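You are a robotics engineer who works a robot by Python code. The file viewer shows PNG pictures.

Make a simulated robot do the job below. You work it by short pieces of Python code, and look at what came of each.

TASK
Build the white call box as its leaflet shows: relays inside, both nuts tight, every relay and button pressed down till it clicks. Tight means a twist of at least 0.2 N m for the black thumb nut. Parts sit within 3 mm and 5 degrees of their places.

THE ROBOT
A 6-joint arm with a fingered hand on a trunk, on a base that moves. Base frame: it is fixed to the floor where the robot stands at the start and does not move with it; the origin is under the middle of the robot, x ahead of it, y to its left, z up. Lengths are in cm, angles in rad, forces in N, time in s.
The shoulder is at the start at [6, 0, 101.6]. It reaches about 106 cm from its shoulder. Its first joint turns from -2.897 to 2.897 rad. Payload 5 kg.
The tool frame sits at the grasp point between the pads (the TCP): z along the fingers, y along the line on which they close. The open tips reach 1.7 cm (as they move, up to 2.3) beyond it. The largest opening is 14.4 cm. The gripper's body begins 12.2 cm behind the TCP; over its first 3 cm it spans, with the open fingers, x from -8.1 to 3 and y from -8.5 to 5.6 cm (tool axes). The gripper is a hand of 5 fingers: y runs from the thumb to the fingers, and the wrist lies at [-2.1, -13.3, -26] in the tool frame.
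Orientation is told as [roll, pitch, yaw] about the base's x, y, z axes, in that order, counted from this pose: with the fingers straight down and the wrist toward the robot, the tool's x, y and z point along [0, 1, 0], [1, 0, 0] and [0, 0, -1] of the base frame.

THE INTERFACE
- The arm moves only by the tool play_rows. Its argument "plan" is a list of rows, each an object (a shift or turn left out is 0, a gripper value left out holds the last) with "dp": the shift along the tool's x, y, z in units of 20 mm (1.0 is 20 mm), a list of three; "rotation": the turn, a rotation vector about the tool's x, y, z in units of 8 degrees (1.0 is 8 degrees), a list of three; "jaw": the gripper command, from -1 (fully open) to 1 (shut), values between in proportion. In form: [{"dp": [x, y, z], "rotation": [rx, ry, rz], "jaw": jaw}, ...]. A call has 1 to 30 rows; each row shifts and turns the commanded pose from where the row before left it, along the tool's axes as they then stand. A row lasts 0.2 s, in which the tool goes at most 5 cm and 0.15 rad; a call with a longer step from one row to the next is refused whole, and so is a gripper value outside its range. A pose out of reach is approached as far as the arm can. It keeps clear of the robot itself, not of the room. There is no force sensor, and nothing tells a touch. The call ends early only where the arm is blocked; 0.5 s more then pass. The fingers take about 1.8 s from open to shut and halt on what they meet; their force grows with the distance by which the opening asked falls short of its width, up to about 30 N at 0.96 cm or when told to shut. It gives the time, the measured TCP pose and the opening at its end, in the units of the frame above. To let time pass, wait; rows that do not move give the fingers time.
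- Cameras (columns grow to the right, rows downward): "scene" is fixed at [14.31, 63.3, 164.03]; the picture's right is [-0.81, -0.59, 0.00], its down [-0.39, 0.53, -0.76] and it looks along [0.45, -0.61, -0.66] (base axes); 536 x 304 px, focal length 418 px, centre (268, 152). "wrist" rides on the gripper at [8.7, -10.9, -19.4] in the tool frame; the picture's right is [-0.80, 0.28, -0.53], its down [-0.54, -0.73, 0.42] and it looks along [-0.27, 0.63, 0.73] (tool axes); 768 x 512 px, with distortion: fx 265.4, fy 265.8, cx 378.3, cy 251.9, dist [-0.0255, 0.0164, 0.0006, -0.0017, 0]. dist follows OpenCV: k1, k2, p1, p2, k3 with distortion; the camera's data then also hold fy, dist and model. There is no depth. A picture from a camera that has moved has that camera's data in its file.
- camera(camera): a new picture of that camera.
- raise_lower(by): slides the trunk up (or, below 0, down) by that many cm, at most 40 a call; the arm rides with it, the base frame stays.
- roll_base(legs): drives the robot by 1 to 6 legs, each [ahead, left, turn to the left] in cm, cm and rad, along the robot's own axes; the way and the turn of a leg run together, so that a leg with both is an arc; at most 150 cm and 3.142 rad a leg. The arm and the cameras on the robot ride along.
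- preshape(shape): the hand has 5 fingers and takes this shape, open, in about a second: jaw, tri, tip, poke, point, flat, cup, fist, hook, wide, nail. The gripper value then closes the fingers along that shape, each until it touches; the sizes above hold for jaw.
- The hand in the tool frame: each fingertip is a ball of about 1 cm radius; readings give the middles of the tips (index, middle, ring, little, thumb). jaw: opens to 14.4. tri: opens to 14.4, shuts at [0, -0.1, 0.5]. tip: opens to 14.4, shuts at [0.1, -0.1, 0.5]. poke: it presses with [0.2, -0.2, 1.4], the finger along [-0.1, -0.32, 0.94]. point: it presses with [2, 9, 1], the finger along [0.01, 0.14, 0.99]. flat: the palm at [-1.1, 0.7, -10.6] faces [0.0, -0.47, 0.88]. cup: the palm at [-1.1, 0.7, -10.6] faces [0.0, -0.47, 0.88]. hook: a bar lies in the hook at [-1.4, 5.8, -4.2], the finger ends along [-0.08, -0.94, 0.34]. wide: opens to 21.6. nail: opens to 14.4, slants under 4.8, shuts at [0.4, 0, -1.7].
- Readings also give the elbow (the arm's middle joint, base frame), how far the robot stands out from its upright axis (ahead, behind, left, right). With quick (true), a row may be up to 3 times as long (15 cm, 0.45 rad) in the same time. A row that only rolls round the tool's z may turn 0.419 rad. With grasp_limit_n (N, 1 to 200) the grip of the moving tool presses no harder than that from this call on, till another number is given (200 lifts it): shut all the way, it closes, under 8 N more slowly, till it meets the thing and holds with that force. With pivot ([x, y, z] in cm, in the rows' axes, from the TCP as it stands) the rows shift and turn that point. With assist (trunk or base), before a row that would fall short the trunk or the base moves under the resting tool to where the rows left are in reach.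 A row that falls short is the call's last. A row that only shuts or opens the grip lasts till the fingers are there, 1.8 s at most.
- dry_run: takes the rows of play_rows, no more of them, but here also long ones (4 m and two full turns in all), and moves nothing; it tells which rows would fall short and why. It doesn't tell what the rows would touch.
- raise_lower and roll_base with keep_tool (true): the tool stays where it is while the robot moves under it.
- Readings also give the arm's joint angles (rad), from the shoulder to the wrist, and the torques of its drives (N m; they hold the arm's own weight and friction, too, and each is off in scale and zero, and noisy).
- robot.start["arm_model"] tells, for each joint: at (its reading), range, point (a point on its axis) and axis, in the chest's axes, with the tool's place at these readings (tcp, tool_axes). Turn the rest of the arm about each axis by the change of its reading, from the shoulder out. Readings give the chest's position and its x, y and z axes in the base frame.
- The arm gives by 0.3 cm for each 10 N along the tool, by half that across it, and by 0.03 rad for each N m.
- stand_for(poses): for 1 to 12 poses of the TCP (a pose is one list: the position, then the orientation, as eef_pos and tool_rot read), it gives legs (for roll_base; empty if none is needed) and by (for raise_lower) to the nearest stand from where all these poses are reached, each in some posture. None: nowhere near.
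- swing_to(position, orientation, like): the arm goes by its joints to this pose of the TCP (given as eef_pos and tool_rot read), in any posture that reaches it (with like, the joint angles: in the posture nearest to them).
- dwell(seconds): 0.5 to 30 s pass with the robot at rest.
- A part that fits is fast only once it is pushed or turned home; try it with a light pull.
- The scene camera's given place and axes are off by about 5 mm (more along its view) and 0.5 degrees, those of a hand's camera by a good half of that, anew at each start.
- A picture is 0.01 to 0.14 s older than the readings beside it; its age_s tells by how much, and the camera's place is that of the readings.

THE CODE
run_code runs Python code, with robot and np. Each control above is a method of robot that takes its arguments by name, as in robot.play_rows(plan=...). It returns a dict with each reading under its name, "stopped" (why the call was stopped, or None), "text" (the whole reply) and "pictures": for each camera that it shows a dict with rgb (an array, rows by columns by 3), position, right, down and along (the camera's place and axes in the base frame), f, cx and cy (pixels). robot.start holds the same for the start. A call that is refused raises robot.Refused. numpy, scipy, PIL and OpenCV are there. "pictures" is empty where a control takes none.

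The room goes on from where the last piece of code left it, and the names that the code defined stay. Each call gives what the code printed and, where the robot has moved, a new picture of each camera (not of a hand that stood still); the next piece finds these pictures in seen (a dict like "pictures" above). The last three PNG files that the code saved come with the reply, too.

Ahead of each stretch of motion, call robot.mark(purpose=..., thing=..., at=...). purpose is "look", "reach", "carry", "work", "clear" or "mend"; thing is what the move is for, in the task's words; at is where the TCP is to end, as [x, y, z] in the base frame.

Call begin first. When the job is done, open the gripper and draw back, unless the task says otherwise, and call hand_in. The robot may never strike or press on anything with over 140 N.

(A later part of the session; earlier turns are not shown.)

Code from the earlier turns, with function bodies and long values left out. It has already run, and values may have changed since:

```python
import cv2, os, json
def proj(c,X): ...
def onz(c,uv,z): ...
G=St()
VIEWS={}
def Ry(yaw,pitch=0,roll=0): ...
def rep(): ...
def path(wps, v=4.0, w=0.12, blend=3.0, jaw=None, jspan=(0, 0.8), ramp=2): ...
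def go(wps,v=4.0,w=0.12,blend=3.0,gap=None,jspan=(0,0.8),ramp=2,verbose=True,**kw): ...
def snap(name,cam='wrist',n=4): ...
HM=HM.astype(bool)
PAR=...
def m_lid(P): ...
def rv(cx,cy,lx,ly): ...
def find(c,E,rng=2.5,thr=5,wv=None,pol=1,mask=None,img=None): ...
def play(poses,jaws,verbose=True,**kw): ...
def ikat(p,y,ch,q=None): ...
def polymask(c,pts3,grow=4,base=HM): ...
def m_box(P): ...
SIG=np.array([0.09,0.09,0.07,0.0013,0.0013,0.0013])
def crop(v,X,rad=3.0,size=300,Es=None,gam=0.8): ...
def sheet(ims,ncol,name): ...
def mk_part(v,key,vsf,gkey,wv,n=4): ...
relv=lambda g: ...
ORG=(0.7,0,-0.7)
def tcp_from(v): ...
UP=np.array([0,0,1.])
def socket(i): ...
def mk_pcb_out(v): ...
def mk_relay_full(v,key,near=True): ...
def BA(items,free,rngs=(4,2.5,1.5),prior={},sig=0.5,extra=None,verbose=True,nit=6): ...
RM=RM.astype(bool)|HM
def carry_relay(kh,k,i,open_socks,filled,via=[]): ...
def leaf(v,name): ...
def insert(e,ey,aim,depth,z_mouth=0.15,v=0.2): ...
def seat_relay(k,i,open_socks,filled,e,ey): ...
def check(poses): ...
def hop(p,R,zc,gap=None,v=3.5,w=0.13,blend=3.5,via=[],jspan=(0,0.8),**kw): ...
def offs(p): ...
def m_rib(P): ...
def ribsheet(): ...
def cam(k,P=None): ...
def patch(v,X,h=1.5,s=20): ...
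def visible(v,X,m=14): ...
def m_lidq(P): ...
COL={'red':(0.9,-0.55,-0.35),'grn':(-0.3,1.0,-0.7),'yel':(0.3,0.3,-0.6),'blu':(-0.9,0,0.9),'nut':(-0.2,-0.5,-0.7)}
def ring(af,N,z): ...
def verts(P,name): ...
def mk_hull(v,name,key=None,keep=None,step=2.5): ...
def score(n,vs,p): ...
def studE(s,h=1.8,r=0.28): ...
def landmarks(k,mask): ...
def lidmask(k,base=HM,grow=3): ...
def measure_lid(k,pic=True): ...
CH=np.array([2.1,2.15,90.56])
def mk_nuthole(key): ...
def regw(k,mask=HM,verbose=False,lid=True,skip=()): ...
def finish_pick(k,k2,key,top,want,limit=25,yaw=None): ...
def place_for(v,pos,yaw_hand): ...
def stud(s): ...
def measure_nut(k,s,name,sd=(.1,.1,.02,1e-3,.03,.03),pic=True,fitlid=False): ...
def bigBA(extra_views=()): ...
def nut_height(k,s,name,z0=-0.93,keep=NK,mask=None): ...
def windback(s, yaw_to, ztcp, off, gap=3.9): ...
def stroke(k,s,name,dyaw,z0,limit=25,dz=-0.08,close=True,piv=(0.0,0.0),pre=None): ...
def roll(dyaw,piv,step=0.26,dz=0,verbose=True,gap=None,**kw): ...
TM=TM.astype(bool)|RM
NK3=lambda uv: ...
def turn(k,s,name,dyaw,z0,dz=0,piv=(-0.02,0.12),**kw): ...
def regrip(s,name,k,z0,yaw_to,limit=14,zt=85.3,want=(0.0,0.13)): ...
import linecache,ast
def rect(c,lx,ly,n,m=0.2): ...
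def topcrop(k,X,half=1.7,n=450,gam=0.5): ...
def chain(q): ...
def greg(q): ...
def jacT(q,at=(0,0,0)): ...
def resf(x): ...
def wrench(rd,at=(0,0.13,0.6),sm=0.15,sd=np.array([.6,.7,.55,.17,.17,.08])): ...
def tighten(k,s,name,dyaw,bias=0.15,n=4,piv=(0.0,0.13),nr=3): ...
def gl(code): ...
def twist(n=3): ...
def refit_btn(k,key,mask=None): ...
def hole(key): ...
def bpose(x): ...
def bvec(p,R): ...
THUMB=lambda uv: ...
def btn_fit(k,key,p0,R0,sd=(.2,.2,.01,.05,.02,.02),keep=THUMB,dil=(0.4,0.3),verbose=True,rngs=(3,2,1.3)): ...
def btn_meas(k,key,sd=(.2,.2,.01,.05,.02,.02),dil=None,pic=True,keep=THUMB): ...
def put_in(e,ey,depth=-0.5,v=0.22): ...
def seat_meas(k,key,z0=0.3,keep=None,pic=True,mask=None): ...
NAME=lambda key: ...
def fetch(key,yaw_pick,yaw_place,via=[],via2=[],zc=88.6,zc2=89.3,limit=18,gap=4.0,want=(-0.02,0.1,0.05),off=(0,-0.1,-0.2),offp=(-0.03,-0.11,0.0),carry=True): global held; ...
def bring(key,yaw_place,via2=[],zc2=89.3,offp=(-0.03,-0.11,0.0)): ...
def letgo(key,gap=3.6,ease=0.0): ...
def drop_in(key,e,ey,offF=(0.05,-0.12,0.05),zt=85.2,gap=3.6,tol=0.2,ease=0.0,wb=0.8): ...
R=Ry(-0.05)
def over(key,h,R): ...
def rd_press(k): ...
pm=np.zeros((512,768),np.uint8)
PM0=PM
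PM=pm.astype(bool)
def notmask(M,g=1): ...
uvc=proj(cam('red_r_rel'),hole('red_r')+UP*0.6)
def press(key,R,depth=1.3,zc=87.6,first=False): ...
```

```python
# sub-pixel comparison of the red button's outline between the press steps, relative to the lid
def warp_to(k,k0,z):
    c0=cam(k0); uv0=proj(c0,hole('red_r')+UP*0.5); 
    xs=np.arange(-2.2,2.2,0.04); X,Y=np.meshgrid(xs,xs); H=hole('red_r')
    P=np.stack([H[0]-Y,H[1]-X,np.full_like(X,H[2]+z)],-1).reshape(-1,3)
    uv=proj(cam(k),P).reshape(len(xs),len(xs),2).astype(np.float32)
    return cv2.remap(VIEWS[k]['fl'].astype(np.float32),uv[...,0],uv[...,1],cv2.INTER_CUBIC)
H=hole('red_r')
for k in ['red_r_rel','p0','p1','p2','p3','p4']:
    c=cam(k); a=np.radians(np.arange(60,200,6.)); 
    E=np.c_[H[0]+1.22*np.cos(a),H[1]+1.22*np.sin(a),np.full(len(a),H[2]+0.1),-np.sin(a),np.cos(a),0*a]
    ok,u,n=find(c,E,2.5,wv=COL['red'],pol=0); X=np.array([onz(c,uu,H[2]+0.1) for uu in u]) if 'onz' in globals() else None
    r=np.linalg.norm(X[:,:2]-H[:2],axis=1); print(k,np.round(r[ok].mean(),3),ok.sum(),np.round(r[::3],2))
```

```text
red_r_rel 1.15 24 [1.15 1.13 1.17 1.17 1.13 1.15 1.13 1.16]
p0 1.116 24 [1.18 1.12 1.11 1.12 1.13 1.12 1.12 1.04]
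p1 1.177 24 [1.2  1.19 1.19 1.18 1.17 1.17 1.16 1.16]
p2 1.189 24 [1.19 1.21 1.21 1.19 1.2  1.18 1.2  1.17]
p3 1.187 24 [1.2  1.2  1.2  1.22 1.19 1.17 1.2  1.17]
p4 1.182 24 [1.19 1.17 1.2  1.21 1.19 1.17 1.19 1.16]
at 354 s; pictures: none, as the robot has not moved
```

```python
for k in ['s0','s1','s2','s3','q0','q1','q2','q3','pq','sg','rg']: print(k,PAR[k])
for i in range(4): print(socket(i))
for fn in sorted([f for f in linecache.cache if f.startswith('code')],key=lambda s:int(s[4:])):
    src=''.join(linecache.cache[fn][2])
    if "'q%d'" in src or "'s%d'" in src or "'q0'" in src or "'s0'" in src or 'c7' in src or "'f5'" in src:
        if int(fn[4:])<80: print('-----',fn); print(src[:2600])
```

```text
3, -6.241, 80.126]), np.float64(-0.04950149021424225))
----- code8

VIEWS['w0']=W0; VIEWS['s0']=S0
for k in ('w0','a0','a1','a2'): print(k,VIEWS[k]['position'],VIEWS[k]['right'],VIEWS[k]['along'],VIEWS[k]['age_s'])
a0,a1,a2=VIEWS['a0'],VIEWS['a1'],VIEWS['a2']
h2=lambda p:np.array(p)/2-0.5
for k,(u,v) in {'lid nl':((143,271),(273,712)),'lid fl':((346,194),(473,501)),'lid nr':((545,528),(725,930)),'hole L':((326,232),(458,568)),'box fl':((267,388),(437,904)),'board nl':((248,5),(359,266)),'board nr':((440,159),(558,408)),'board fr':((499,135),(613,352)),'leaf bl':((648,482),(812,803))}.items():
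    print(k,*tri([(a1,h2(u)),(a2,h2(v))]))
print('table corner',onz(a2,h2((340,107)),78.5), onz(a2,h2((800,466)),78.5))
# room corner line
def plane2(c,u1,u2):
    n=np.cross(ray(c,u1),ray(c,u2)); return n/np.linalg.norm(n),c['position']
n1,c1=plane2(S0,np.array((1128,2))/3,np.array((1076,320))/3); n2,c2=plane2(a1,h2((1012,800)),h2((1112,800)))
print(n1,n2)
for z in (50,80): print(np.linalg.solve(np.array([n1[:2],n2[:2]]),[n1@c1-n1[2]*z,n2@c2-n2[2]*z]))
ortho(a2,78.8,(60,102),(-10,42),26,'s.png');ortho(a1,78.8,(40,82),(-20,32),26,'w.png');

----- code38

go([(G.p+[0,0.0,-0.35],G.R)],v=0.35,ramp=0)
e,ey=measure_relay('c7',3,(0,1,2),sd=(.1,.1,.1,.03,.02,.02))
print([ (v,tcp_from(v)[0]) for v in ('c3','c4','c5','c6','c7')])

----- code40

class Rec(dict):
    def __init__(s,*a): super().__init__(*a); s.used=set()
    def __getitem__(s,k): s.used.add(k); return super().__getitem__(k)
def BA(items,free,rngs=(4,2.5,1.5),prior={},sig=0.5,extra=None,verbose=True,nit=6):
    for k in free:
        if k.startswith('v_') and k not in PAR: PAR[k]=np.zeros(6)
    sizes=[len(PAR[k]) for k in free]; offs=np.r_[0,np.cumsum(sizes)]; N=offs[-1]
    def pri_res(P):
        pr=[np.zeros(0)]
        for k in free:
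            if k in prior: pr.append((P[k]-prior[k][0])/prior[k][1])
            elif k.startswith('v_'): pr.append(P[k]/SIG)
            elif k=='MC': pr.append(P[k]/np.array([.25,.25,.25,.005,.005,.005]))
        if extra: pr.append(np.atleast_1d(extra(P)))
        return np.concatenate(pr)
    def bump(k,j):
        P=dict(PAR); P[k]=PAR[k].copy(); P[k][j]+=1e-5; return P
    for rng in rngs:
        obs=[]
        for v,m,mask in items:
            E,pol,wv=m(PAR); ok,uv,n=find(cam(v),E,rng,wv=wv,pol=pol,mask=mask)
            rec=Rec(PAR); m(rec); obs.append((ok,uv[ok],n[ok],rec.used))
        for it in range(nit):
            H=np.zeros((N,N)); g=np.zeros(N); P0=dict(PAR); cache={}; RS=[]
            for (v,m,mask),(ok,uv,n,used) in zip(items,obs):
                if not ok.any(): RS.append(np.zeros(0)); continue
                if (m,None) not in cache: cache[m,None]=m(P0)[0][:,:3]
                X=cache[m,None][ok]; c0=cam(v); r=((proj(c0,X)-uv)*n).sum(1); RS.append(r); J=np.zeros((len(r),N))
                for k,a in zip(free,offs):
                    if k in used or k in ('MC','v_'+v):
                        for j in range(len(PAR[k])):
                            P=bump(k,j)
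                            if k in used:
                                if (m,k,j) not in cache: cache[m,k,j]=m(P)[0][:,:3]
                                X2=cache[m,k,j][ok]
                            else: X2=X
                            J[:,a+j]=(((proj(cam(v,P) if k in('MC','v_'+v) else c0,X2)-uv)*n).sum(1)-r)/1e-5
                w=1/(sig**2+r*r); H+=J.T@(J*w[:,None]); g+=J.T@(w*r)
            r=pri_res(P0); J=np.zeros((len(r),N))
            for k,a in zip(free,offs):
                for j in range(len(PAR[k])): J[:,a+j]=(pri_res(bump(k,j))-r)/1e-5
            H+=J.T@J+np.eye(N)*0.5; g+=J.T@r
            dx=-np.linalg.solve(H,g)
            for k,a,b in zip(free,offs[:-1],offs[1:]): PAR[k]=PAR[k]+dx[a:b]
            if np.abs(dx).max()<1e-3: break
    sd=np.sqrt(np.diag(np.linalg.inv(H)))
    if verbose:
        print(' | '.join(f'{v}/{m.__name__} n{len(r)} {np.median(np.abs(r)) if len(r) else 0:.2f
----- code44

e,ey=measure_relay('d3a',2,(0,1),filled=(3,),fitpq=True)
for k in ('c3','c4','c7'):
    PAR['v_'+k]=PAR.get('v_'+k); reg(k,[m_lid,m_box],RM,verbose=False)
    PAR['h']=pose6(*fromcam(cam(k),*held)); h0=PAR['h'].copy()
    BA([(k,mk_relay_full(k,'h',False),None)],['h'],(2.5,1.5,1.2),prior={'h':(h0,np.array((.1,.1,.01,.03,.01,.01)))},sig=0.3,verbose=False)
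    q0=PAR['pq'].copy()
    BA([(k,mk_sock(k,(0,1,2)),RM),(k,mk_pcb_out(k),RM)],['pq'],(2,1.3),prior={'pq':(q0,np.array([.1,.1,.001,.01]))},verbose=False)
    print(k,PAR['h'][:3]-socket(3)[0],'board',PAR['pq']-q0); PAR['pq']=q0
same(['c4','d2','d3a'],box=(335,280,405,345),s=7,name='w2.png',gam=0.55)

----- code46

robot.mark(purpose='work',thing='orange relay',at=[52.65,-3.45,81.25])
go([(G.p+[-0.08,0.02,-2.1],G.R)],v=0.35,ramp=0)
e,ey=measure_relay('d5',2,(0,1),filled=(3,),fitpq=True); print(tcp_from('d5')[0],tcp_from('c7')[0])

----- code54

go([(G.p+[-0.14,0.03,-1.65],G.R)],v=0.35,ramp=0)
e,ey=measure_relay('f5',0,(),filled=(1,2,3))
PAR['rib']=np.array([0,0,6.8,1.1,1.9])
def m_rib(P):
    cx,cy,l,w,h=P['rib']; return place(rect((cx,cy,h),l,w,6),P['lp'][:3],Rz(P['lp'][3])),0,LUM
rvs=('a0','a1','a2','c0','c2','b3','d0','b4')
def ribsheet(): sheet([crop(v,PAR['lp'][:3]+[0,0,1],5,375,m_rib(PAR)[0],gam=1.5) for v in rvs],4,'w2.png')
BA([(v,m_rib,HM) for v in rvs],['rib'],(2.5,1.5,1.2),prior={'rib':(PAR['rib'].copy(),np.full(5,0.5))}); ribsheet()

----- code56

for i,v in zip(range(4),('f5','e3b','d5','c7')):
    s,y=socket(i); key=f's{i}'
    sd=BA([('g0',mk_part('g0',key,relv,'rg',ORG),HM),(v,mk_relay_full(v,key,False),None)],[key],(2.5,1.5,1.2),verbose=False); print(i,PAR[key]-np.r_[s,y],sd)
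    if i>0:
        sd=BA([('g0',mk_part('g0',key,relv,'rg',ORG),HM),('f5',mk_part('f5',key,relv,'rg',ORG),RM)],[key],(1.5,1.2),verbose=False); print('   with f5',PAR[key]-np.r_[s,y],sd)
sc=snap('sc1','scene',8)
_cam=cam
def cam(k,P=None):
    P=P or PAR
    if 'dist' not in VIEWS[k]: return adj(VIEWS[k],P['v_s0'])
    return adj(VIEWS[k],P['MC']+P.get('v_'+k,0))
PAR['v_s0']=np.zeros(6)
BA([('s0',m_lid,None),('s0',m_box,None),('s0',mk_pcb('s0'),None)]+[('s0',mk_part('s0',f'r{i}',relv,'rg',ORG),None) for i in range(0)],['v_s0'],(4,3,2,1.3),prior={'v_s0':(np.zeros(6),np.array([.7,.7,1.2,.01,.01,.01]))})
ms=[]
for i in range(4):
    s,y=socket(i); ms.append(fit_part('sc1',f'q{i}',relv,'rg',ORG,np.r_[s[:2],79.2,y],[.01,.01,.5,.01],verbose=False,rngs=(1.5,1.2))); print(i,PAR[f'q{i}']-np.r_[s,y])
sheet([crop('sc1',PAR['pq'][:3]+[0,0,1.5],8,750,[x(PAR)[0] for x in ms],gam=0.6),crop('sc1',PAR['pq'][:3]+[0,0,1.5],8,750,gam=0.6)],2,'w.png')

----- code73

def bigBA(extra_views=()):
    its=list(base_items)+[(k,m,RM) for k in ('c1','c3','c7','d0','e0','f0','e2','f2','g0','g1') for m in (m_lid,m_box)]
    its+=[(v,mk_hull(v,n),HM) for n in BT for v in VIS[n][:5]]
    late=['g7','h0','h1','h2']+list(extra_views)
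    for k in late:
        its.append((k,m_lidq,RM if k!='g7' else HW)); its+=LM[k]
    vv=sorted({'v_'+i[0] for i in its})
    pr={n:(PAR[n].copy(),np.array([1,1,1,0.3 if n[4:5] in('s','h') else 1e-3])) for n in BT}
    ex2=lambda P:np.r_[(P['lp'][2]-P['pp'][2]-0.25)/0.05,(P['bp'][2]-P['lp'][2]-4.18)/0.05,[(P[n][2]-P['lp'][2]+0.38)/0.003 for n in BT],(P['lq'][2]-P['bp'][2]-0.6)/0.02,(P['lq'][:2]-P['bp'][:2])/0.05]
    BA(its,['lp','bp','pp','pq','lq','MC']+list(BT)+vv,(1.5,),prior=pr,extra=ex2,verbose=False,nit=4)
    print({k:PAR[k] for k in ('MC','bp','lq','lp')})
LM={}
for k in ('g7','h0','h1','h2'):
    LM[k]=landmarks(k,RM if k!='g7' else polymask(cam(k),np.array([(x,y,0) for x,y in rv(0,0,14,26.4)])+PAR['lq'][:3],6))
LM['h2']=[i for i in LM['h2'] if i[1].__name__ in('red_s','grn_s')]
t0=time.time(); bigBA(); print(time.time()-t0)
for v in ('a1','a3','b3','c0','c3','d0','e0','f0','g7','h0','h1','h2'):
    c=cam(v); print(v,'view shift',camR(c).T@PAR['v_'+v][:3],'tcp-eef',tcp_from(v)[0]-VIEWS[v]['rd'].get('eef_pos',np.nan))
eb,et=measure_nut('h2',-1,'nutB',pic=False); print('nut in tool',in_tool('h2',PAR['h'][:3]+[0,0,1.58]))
at 354 s; pictures: none, as the robot has not moved
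```

```python
for i in range(4):
    s,y=socket(i); print(i,np.round(PAR[f's{i}']-np.r_[s,y],3),np.round(PAR[f'q{i}']-np.r_[s,y],3))
vs=['d0','d2','d5','e0','e1','e2','e3b','f0','f1','f2','f5','g0','g1','g2','g3']
first={3:'d0',2:'e0',1:'f0',0:'g0'}
ims=[]
for v in ['e0','f0','f1','f2','g0','g1']:
    ims.append(crop(v,PAR['pq'][:3]+[0,0,2],7.5,500,[mk_part(v,f's{i}',relv,'rg',ORG)(PAR)[0] for i in range(4) if vs.index(v)>=vs.index(first[i])],gam=0.7))
sheet(ims,3,'w.png')
```

```text
0 [ 0.036  0.141 -0.78   0.015] [ 0.01   0.101 -0.835  0.002]
1 [-0.055  0.56  -0.063  0.022] [ 0.013  0.1   -0.859  0.002]
2 [-0.046  0.865  0.109 -0.013] [ 0.022  0.099 -0.815  0.001]
3 [ 0.064  0.217 -0.843 -0.009] [ 0.028  0.099 -1.009  0.002]
at 354 s; pictures: w.png
```

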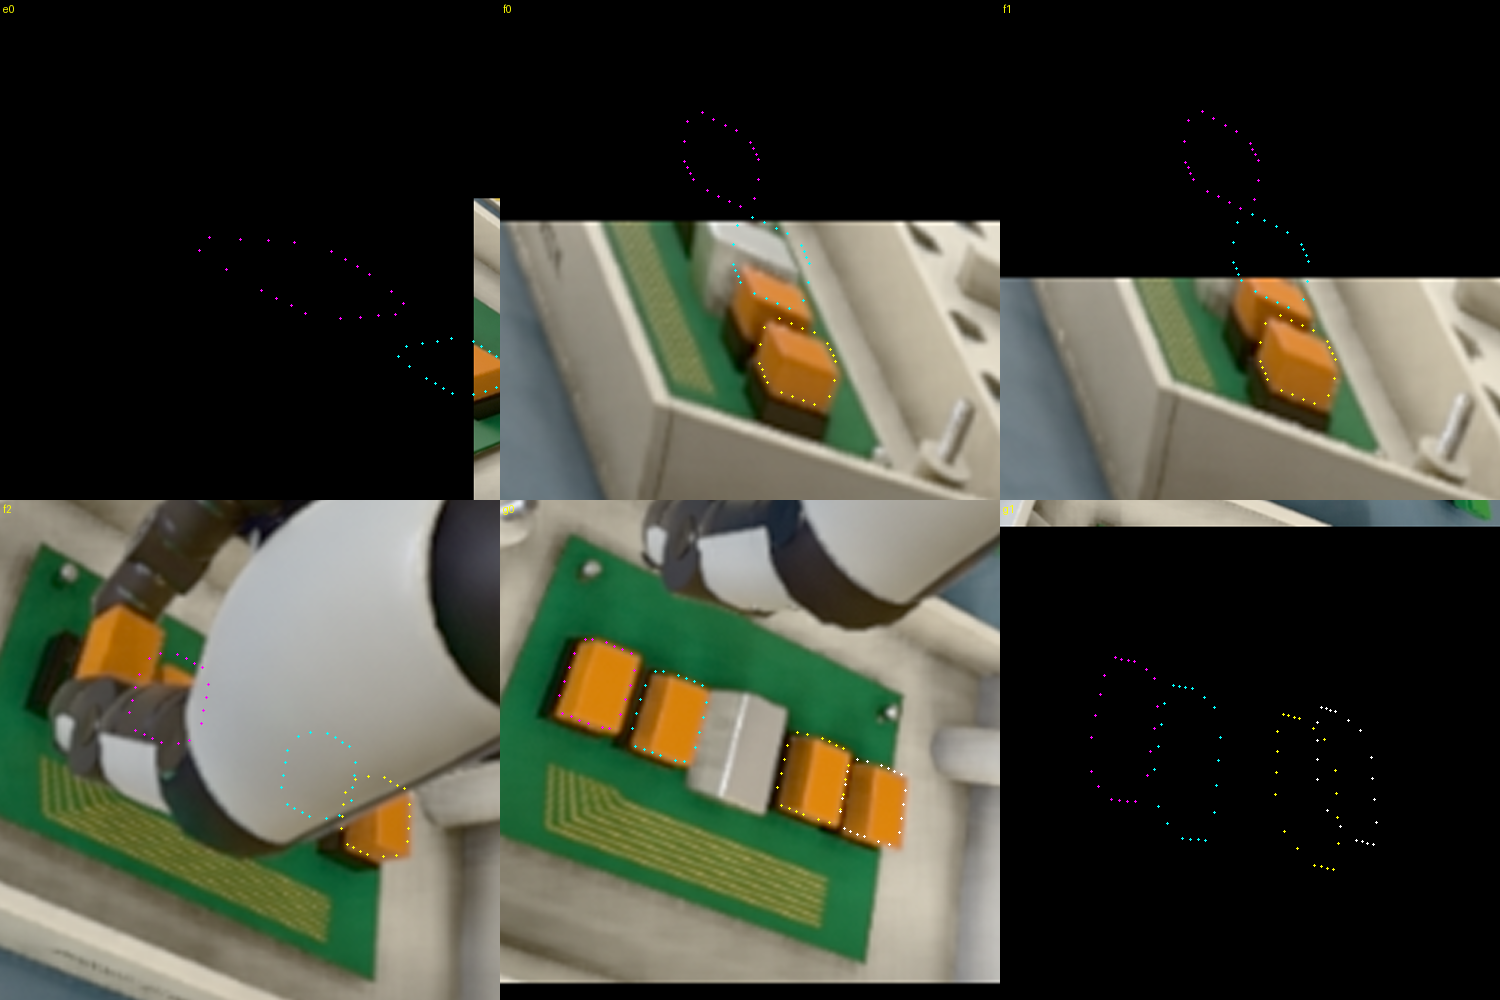

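```python
cube=np.array([(x,y,z) for x,y in rv(0,0,2.1,1.6) for z in (0,2.3)])
def reg_old(k,filled,base=RM):
    mk=base
    for j in filled: mk=polymask(cam(k),cube+socket(j)[0]-[0,0,0.85],2,mk)
    PAR['v_'+k]=PAR.get('v_'+k,np.zeros(6))
    BA([(k,m_lid,mk),(k,m_box,mk),(k,mk_pcb_out(k),mk)],['v_'+k],(3,2,1.3),prior={'v_'+k:(np.zeros(6),SIG*1.5)},verbose=False)
def relay_z(k,i,inhand,lat=(0.02,0.1),mask=None):
    s,y=socket(i); PAR['rz']=np.r_[s[0]+lat[0],s[1]+lat[1],s[2]-0.8,y]
    m=mk_relay_full(k,'rz',False) if inhand else mk_part(k,'rz',relv,'rg',ORG,n=8)
    sd=BA([(k,m,mask)],['rz'],(4,2.5,1.5,1.2),prior={'rz':(PAR['rz'].copy(),np.array([.003,.003,.5,.02]))},sig=0.3,verbose=False)
    return PAR['rz'][2]-s[2],sd[2],m(PAR)[0]
print(PAR['rg'],PAR['sg'],PAR['pq'])
ims=[]
for k,i,fl in [('c4',3,(3,)),('c5',3,(3,)),('c6',3,(3,)),('c7',3,(3,)),('d5',2,(2,3)),('e3b',1,(1,2,3)),('f5',0,(0,1,2,3))]:
    reg_old(k,fl); z,sd,E=relay_z(k,i,True); print(k,i,'z %.3f sd %.3f'%(z,sd),'F %.1f'%wrench(VIEWS[k]['rd'])[0][2]); ims.append(crop(k,socket(i)[0]+UP*0.5,2.5,400,E,gam=0.7))
sheet(ims,4,'w.png'); ims=[]
for k,ii in [('g0',(0,1,2,3)),('f0',(2,3)),('f1',(3,)),('d0',(3,)),('d1',(3,)),('e2',(3,)),('f2',(3,)),('f5',(3,))]:
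    reg_old(k,(0,1,2,3) if k=='g0' else (2,3),HM if k in('g0','f0','d0') else RM)
    for i in ii:
        z,sd,E=relay_z(k,i,False,mask=HM); print(k,i,'z %.3f sd %.3f'%(z,sd)); ims.append(crop(k,socket(i)[0]+UP*0.5,2.5,400,E,gam=0.7))
sheet(ims,4,'w2.png')
```

```text
[2.022 1.545 0.836 2.277] [0.    3.004 5.803 2.382 1.877 1.155 1.827 1.359] [52.82  -0.444 78.971 -0.05 ]
c4 3 z -0.246 sd 0.016 F 6.7
c5 3 z -0.567 sd 0.015 F 8.6
c6 3 z -0.749 sd 0.016 F 11.0
c7 3 z -0.799 sd 0.016 F 14.9
d5 2 z -0.798 sd 0.019 F 20.2
e3b 1 z -0.845 sd 0.018 F 20.7
f5 0 z -0.816 sd 0.017 F 16.4
g0 0 z -0.701 sd 0.023
g0 1 z -0.849 sd 0.018
g0 2 z -0.845 sd 0.014
g0 3 z -0.920 sd 0.019
f0 2 z -0.987 sd 0.010
f0 3 z -0.950 sd 0.009
f1 3 z -0.938 sd 0.009
d0 3 z -0.961 sd 0.010
d1 3 z -0.975 sd 0.009
e2 3 z -0.800 sd 0.471
f2 3 z -0.800 sd 0.471
f5 3 z -0.914 sd 0.023
at 354 s; pictures: w.png, w2.png
```

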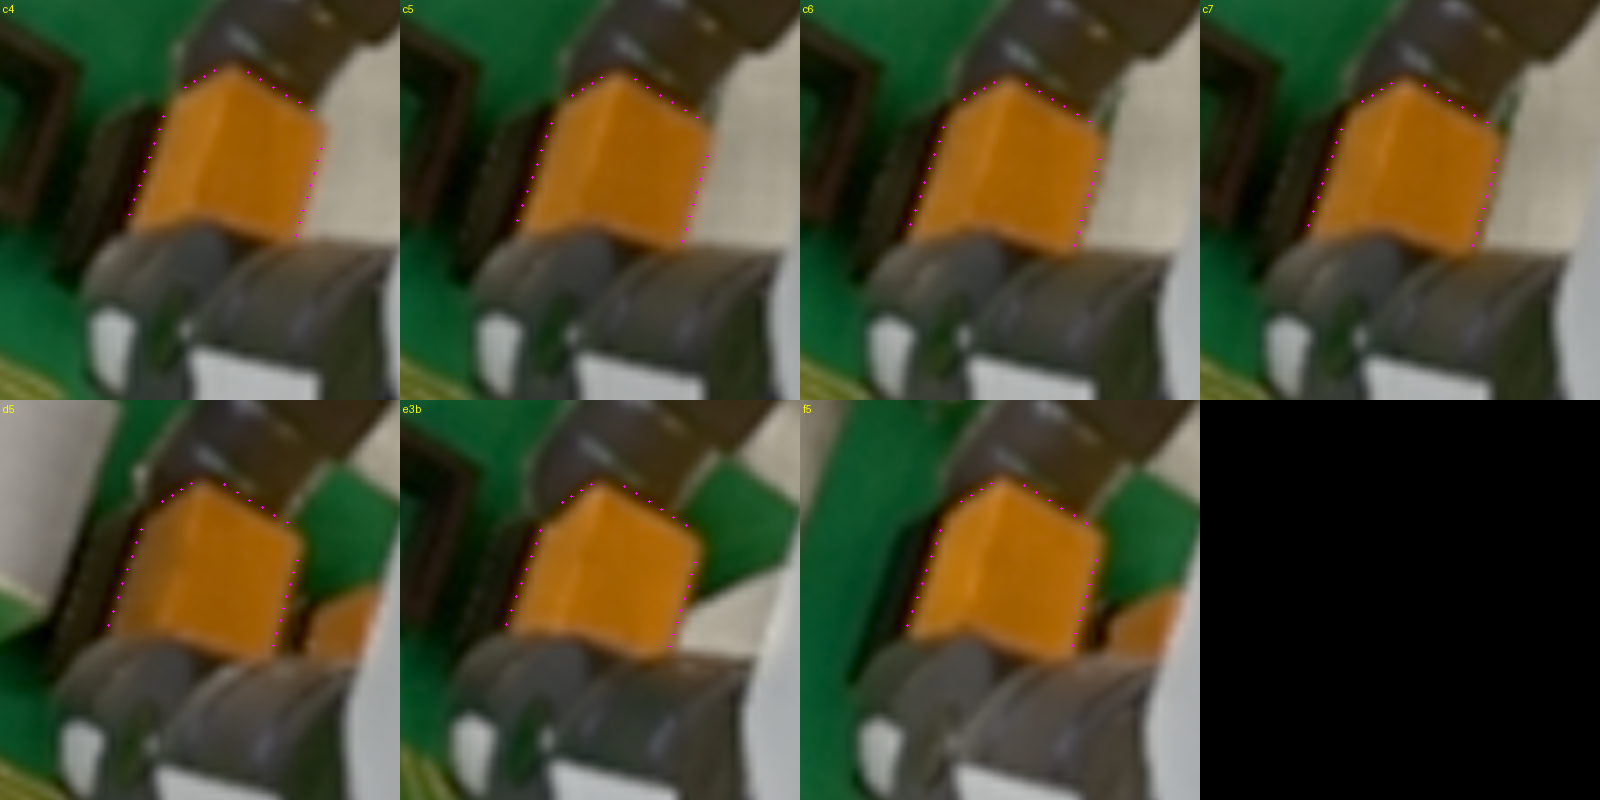

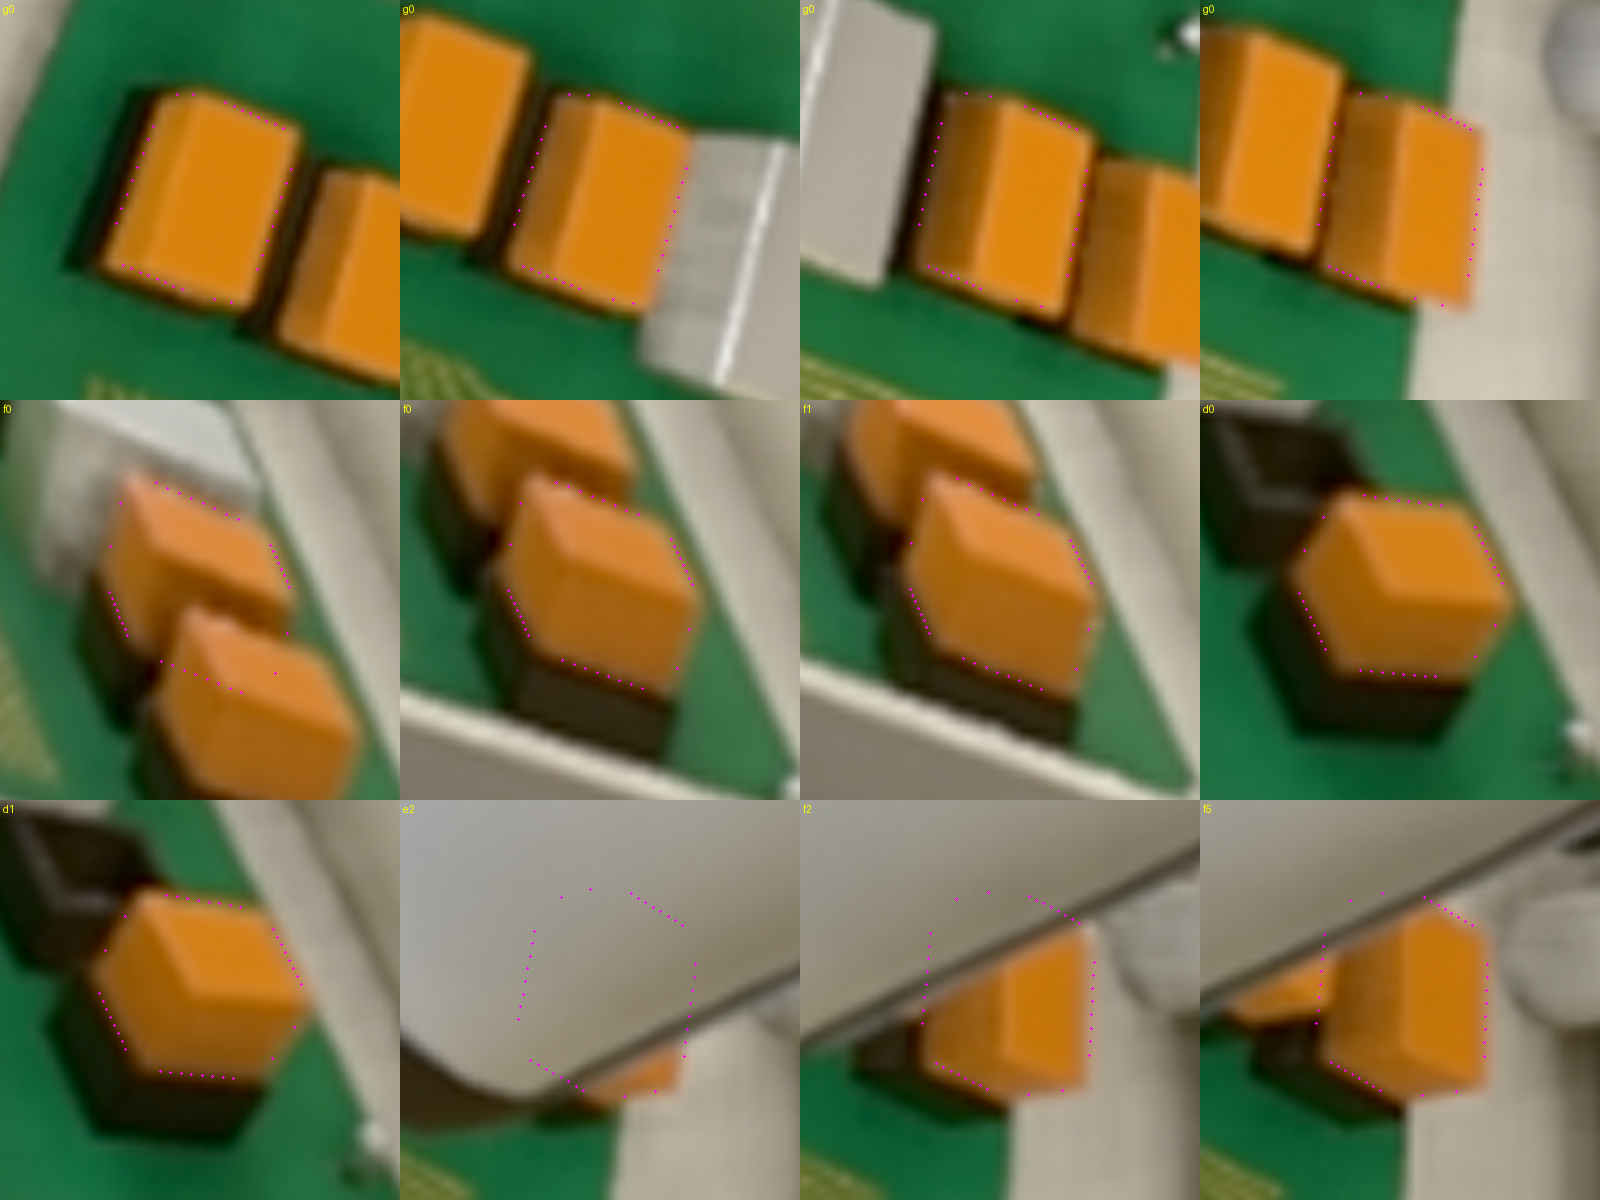

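```python
G.dil=-0.3; LEFT=lambda uv:(uv[:,0]<361)&(uv[:,1]<330)
R=Ry(-0.05)
for key,prev in (('yel_r','grn_r'),('blu_r','yel_r')):
    F=press(key,R,depth=1.25); k=key+'_p'; snap(k,n=5); regw(k,PM)
    seat_meas(k,prev,0.1,keep=notmask(PM),pic=False); seat_meas(k,key,0.1,keep=LEFT)
    if F<15: break
for key in ('red_r','grn_r'): seat_meas(k,key,0.1,keep=notmask(PM),pic=False)
```

```text
yel_r_p cmd z 84.87 tcp z 86.11 meas 86.25 tip [ 0.36 -0.22  0.26] ball centre over lid 2.79 F [-0.5 -4.6 25.2]
   finger off centre [ 0.07 -0.01]
   grn_r collar above lid 0.025 lat [0.013 0.024] tilt [-0.004 -0.005] n 29 dil -0.66
   yel_r collar above lid 0.075 lat [0.022 0.033] tilt [-0.     0.002] n 16 dil -0.25
blu_r_p cmd z 84.87 tcp z 86.10 meas 86.14 tip [ 0.36 -0.22  0.26] ball centre over lid 2.78 F [ 3.1 -1.8 27.4]
   finger off centre [ 0.08 -0.18]
   yel_r collar above lid 0.007 lat [0.013 0.012] tilt [-0.     0.002] n 30 dil -0.58
   blu_r collar above lid 0.011 lat [0.026 0.03 ] tilt [-0.003  0.   ] n 17 dil -0.37
   red_r collar above lid 0.016 lat [0.001 0.004] tilt [-0.001 -0.002] n 40 dil -0.59
   grn_r collar above lid 0.031 lat [0.006 0.007] tilt [-0.004  0.002] n 30 dil -0.62
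at 359 s; pictures: scene, wrist, w.png
```

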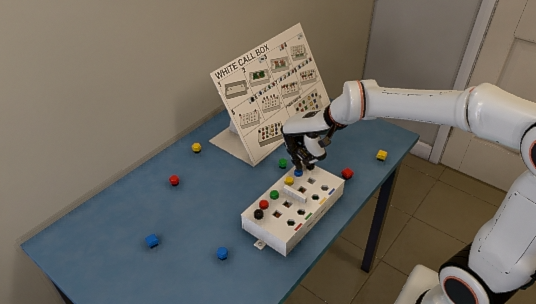

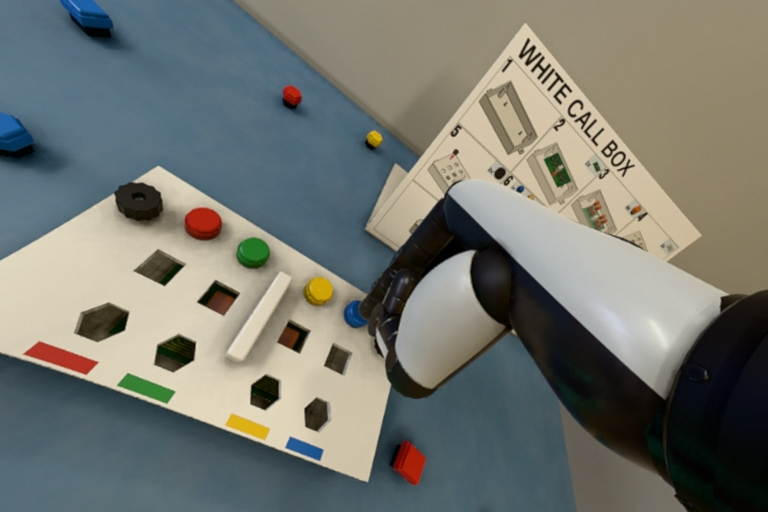

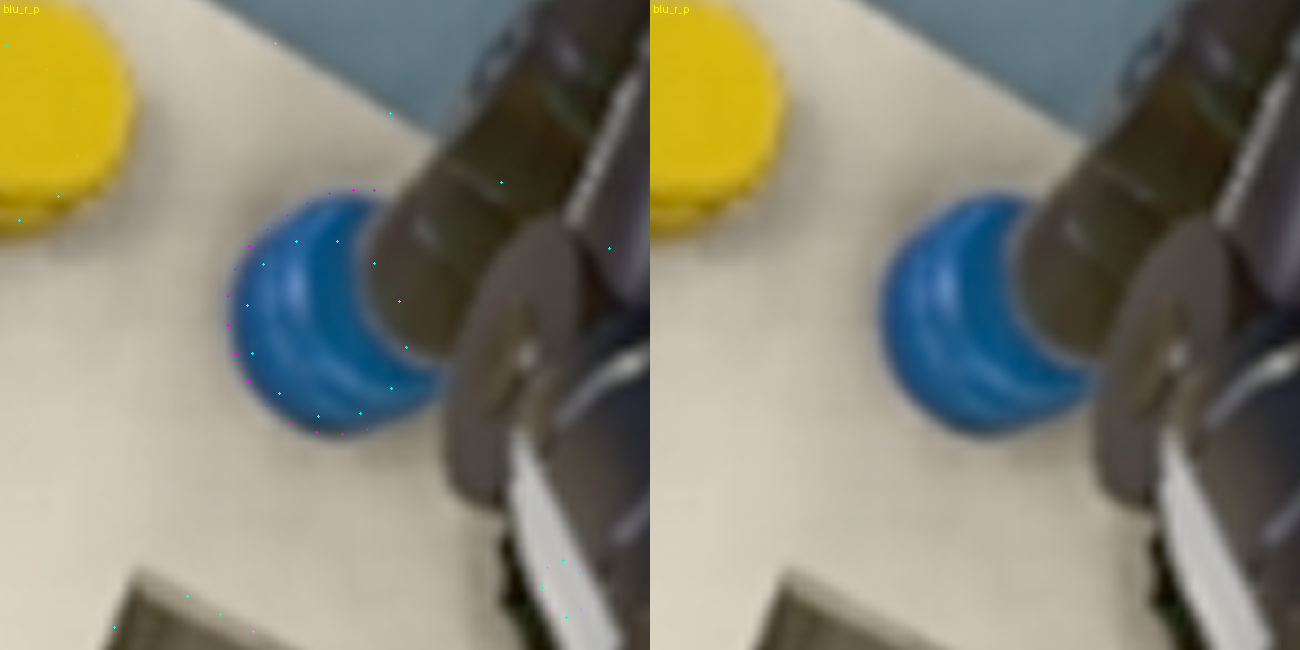

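```python
q0=np.array(G.r['joint angles'])
for key in ['grn_s','red_s','yel_s','blu_s']:
    y=PAR[key][3]; print(key,np.round(PAR[key],2),[np.round(ikat(np.r_[PAR[key][:2],z],y,CH,q0)[0][1],2) for z in (80,86,88.6)],'place',[np.round(ikat(np.r_[hole(key)[:2],z],-0.05,CH,q0)[0][1],2) for z in (85,87.5,89.3)])
for key in ['red_h','grn_h','yel_h','blu_h']:
    print(key,np.round(PAR[key],2))
    for y in (-1.095,-0.5,-0.05,0.5,1.0): print('   yaw',y,[np.round(ikat(np.r_[hole(key)[:2],z],y,CH,q0)[0][1],2) for z in (84.8,86.5,87.6,89.3)])
```

```text
grn_s [ 63.92 -23.44  77.87  -0.1 ] [np.float64(0.26), np.float64(0.19), np.float64(0.17)] place [np.float64(-0.31), np.float64(-0.34), np.float64(-0.35)]
red_s [ 47.43 -19.89  77.87  -0.3 ] [np.float64(-0.2), np.float64(-0.28), np.float64(-0.3)] place [np.float64(-0.3), np.float64(-0.32), np.float64(-0.34)]
yel_s [ 42.73 -32.99  77.87   0.12] [np.float64(0.12), np.float64(0.05), np.float64(0.03)] place [np.float64(-0.29), np.float64(-0.32), np.float64(-0.34)]
blu_s [75.18 29.43 77.87 -0.35] [np.float64(0.56), np.float64(0.52), np.float64(0.51)] place [np.float64(-0.26), np.float64(-0.29), np.float64(-0.3)]
red_h [85.96 11.37 77.87  0.16]
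   yaw -1.095 [np.float64(-0.16), np.float64(-0.18), np.float64(-0.19), np.float64(-0.2)]
   yaw -0.5 [np.float64(-0.37), np.float64(-0.38), np.float64(-0.39), np.float64(-0.41)]
   yaw -0.05 [np.float64(-0.43), np.float64(-0.45), np.float64(-0.46), np.float64(-0.47)]
   yaw 0.5 [np.float64(-0.35), np.float64(-0.36), np.float64(-0.37), np.float64(-0.39)]
   yaw 1.0 [np.float64(-0.17), np.float64(-0.19), np.float64(-0.2), np.float64(-0.21)]
grn_h [ 64.96 -12.6   77.87  -0.59]
   yaw -1.095 [np.float64(-0.21), np.float64(-0.23), np.float64(-0.24), np.float64(-0.26)]
   yaw -0.5 [np.float64(-0.41), np.float64(-0.43), np.float64(-0.44), np.float64(-0.45)]
   yaw -0.05 [np.float64(-0.45), np.float64(-0.46), np.float64(-0.47), np.float64(-0.49)]
   yaw 0.5 [np.float64(-0.33), np.float64(-0.35), np.float64(-0.36), np.float64(-0.37)]
   yaw 1.0 [np.float64(-0.14), np.float64(-0.16), np.float64(-0.17), np.float64(-0.19)]
yel_h [90.63 -2.7  77.87  0.17]
   yaw -1.095 [np.float64(-0.27), np.float64(-0.29), np.float64(-0.3), np.float64(-0.31)]
   yaw -0.5 [np.float64(-0.43), np.float64(-0.45), np.float64(-0.46), np.float64(-0.47)]
   yaw -0.05 [np.float64(-0.43), np.float64(-0.44), np.float64(-0.45), np.float64(-0.47)]
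   yaw 0.5 [np.float64(-0.27), np.float64(-0.29), np.float64(-0.3), np.float64(-0.31)]
   yaw 1.0 [np.float64(-0.08), np.float64(-0.1), np.float64(-0.11), np.float64(-0.12)]
blu_h [58.72 22.01 77.87 -0.51]
   yaw -1.095 [np.float64(-0.29), np.float64(-0.31), np.float64(-0.32), np.float64(-0.33)]
   yaw -0.5 [np.float64(-0.42), np.float64(-0.44), np.float64(-0.45), np.float64(-0.46)]
   yaw -0.05 [np.float64(-0.39), np.float64(-0.41), np.float64(-0.42), np.float64(-0.43)]
   yaw 0.5 [np.float64(-0.21), np.float64(-0.23), np.float64(-0.24), np.float64(-0.26)]
   yaw 1.0 [np.float64(-0.03), np.float64(-0.04), np.float64(-0.05), np.float64(-0.07)]
at 359 s; pictures: none, as the robot has not moved
```

```python
robot.mark(purpose='reach',thing='green square button',at=[63.9,-23.4,80.3])
go([(np.r_[G.p[:2],88.6],G.R)],v=1.6,ramp=1,verbose=False)
G.r=robot.preshape(shape='tip'); G.jaw=-1; rep()
e,ey=fetch('grn_s',-0.1,-0.05,want=(0.03,0.0,0.2),off=(0.1,-0.15,-0.05),offp=(0.1,-0.1,-0.05),zc2=89.3)
```

```text
t361.6 pos [56.69 -8.47 88.63] rpy [-0.003  0.003 -0.046] err [ 0.081 -0.121  0.03 ] gap 13.11 tips [0.02, 8.07, 0.33] [0.11, -8.01, 0.34]
t364.7 pos [ 64.05 -23.57  81.59] rpy [-0.001  0.005 -0.091] err [ 0.234 -0.243 -0.23 ] gap 3.95 tips [-0.01, 2.87, 0.64] [0.06, -3.13, 0.35]
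grn_s refit by [-0.009 -0.008 -0.    -0.009] in tool [ 0.085 -0.116  1.407]
t367.0 pos [ 63.75 -23.49  80.39] rpy [-0.007  0.002 -0.114] err [ 0.054 -0.228 -0.224] gap 2.17 tips [0.14, 1.82, 0.54] [-0.01, -2.26, 0.41]
tcp [ 63.805 -23.417  80.415] torq [0.31, -25.33, 0.21, -17.39, 0.94, -1.24, -0.03] [-0.88, -25.3, -0.18, -17.22, 0.79, -1.29, 0.07]
  fit grn_s_1 n 34 med 0.05 moved [-0.166  0.018 -0.     0.002  0.006  0.001] dil -0.05
top in tool [-0.02  -0.056  0.197] gap 2.17
t370.6 pos [52.99  2.61 86.25] rpy [-0.001  0.001 -0.059] err [ 0.005 -0.249 -0.066] gap 2.17 tips [0.14, 1.82, 0.54] [-0.03, -2.25, 0.37]
  fit grn_s_2 n 35 med 0.08 moved [ 0.048 -0.004 -0.    -0.013  0.003  0.001] dil -0.15
  bottom-hole [-0.084 -0.038  0.383] yaw err -0.015 tilt [-0.003 -0.013] top in tool [-0.024 -0.007  0.196] tcp [52.951  2.718 86.197] true-cmd [-0.034 -0.141 -0.118]
  tips [[0.14, 1.82, 0.54], [-1.27, -0.47, -8.3], [-0.03, -2.25, 0.37]] F [ 0.1  0.3 -0.4]
at 371 s; pictures: scene, wrist, w.png
```

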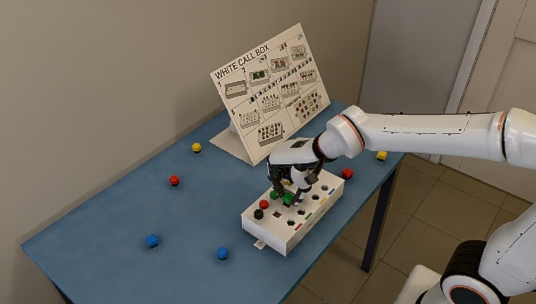

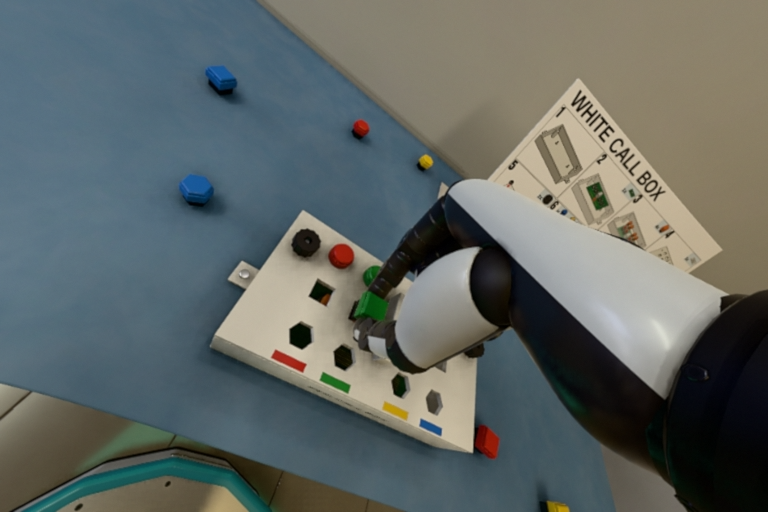

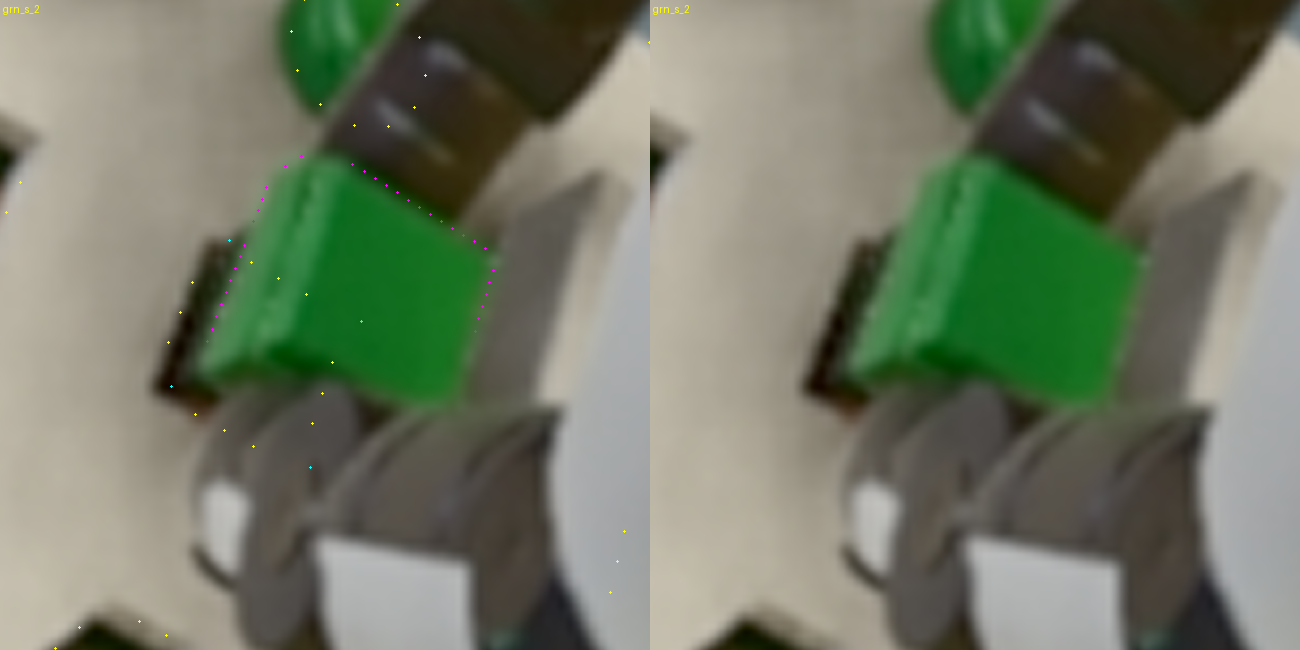

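```python
e,ey,ok=drop_in('grn_s',e,ey,offF=(0.08,-0.12,-0.05),zt=85.3,wb=0.7,gap=2.95)
print(G.r['fingertips'],wrench(G.r)[0])
```

```text
t372.4 pos [53.14  2.7  85.25] rpy [-0.003 -0.001 -0.041] err [ 0.151 -0.182 -0.121] gap 2.17 tips [0.14, 1.82, 0.54] [-0.03, -2.25, 0.37]
  fit grn_s_3 n 35 med 0.08 moved [ 0.07  -0.002 -0.    -0.017  0.012  0.003] dil -0.12
  bottom-hole [ 0.066 -0.016 -0.548] yaw err -0.002 tilt [-0.001 -0.021] top in tool [-0.027  0.017  0.197] tcp [53.082  2.723 85.266] true-cmd [ 0.094 -0.159 -0.104]
  tips [[0.14, 1.82, 0.54], [-1.27, -0.47, -8.3], [-0.03, -2.25, 0.37]] F [ 0.3 -1.8 -0.1]
   grn_s collar above lid 0.122 lat [0.013 0.015] tilt [ 0.002 -0.009] n 47 dil -0.45
[[0.18, 2.06, 0.44], [-1.27, -0.47, -8.3], [-3.55, -0.7, -9.32], [-5.33, -0.82, -10.06], [-0.03, -2.58, 0.43]] [ 0.008  0.262 -0.299  0.029  0.009 -0.037]
at 374 s; pictures: scene, wrist, w.png
```

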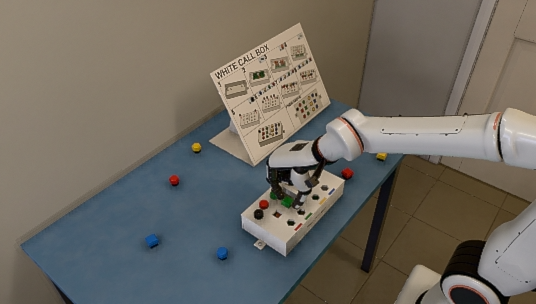

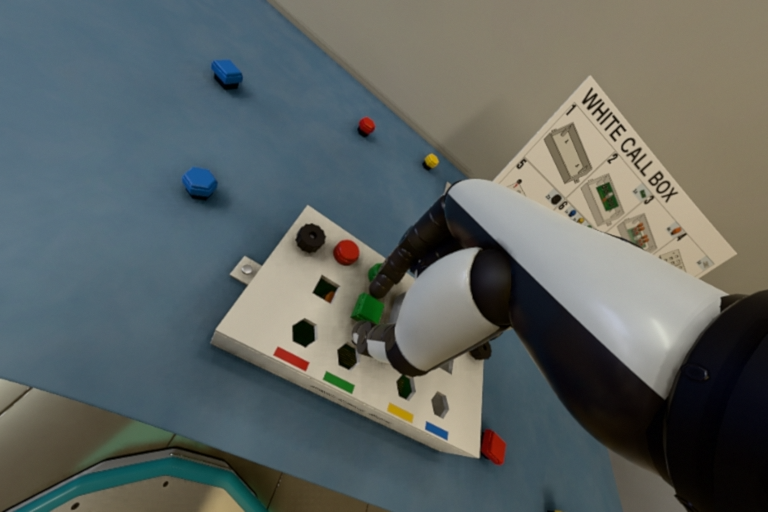

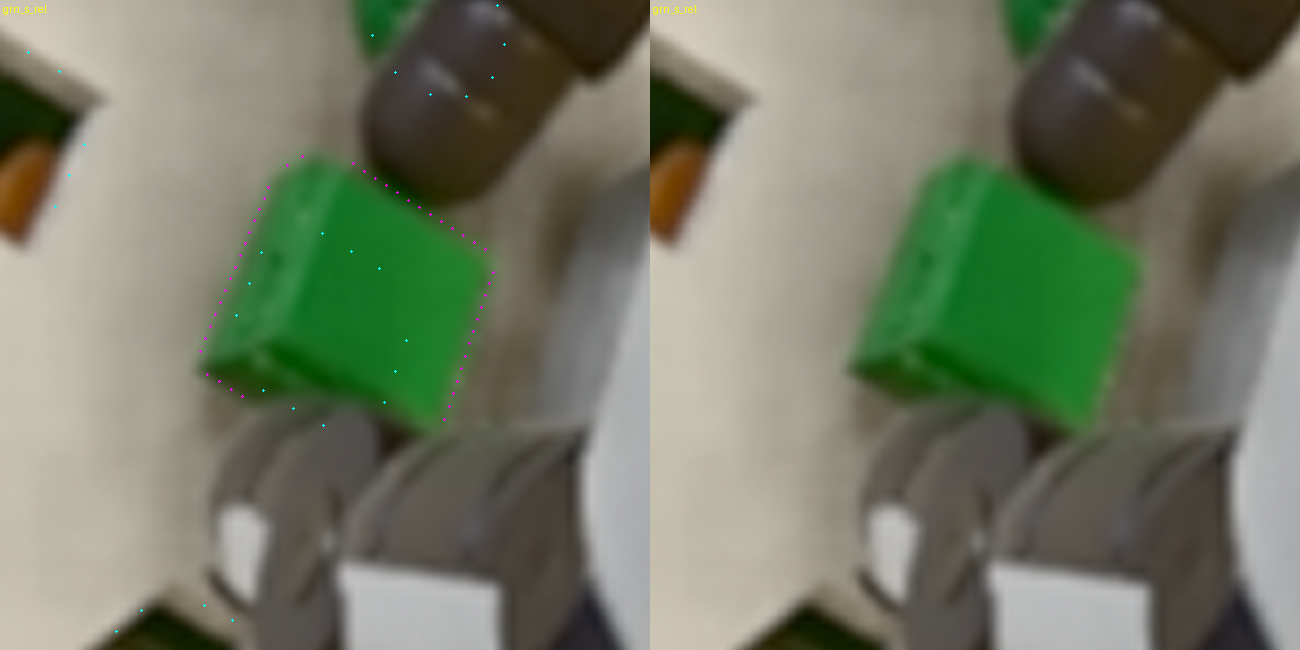

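```python
e,ey=fetch('red_s',-0.3,-0.05,want=(0.03,0.0,0.2),off=(0.1,-0.15,-0.05),offp=(0.1,-0.12,-0.08),zc=88.3,zc2=89.0)
```

```text
t376.3 pos [ 47.44 -20.12  81.96] rpy [ 0.001  0.002 -0.3  ] err [ 0.122 -0.339  0.14 ] gap 4.0 tips [0.02, 3.01, 0.61] [0.01, -3.11, 0.43]
red_s refit by [-0.01  -0.01   0.    -0.003] in tool [0.14  0.008 1.661]
t378.9 pos [ 47.57 -20.02  80.47] rpy [-0.001  0.001 -0.3  ] err [ 0.216 -0.345  0.11 ] gap 2.03 tips [0.24, 1.83, 0.51] [0.04, -2.25, 0.4]
tcp [ 47.474 -19.825  80.338] torq [0.0, -13.8, 0.07, -17.14, 0.61, -1.4, -0.03] [-0.58, -13.83, 0.01, -16.93, 0.68, -1.43, 0.03]
  fit red_s_1 n 34 med 0.05 moved [-0.06   0.094 -0.     0.02  -0.007 -0.002] dil 0.12
top in tool [-0.014 -0.117  0.117] gap 2.03
t381.9 pos [53.3   6.97 86.23] rpy [-0.006  0.002 -0.064] err [ 0.053 -0.23  -0.035] gap 1.99 tips [0.24, 1.83, 0.51] [0.1, -2.21, 0.43]
  fit red_s_2 n 34 med 0.08 moved [ 0.046  0.029 -0.    -0.021  0.017  0.007] dil -0.21
  bottom-hole [ 0.023 -0.062  0.566] yaw err -0.021 tilt [ 0.005 -0.005] top in tool [ 0.006 -0.066  0.117] tcp [53.338  6.976 86.301] true-cmd [ 0.091 -0.225  0.035]
  tips [[0.24, 1.83, 0.51], [-1.21, -0.29, -8.25], [0.1, -2.21, 0.43]] F [-0.8  0.4 -0.1]
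at 382 s; pictures: scene, wrist, w.png
```

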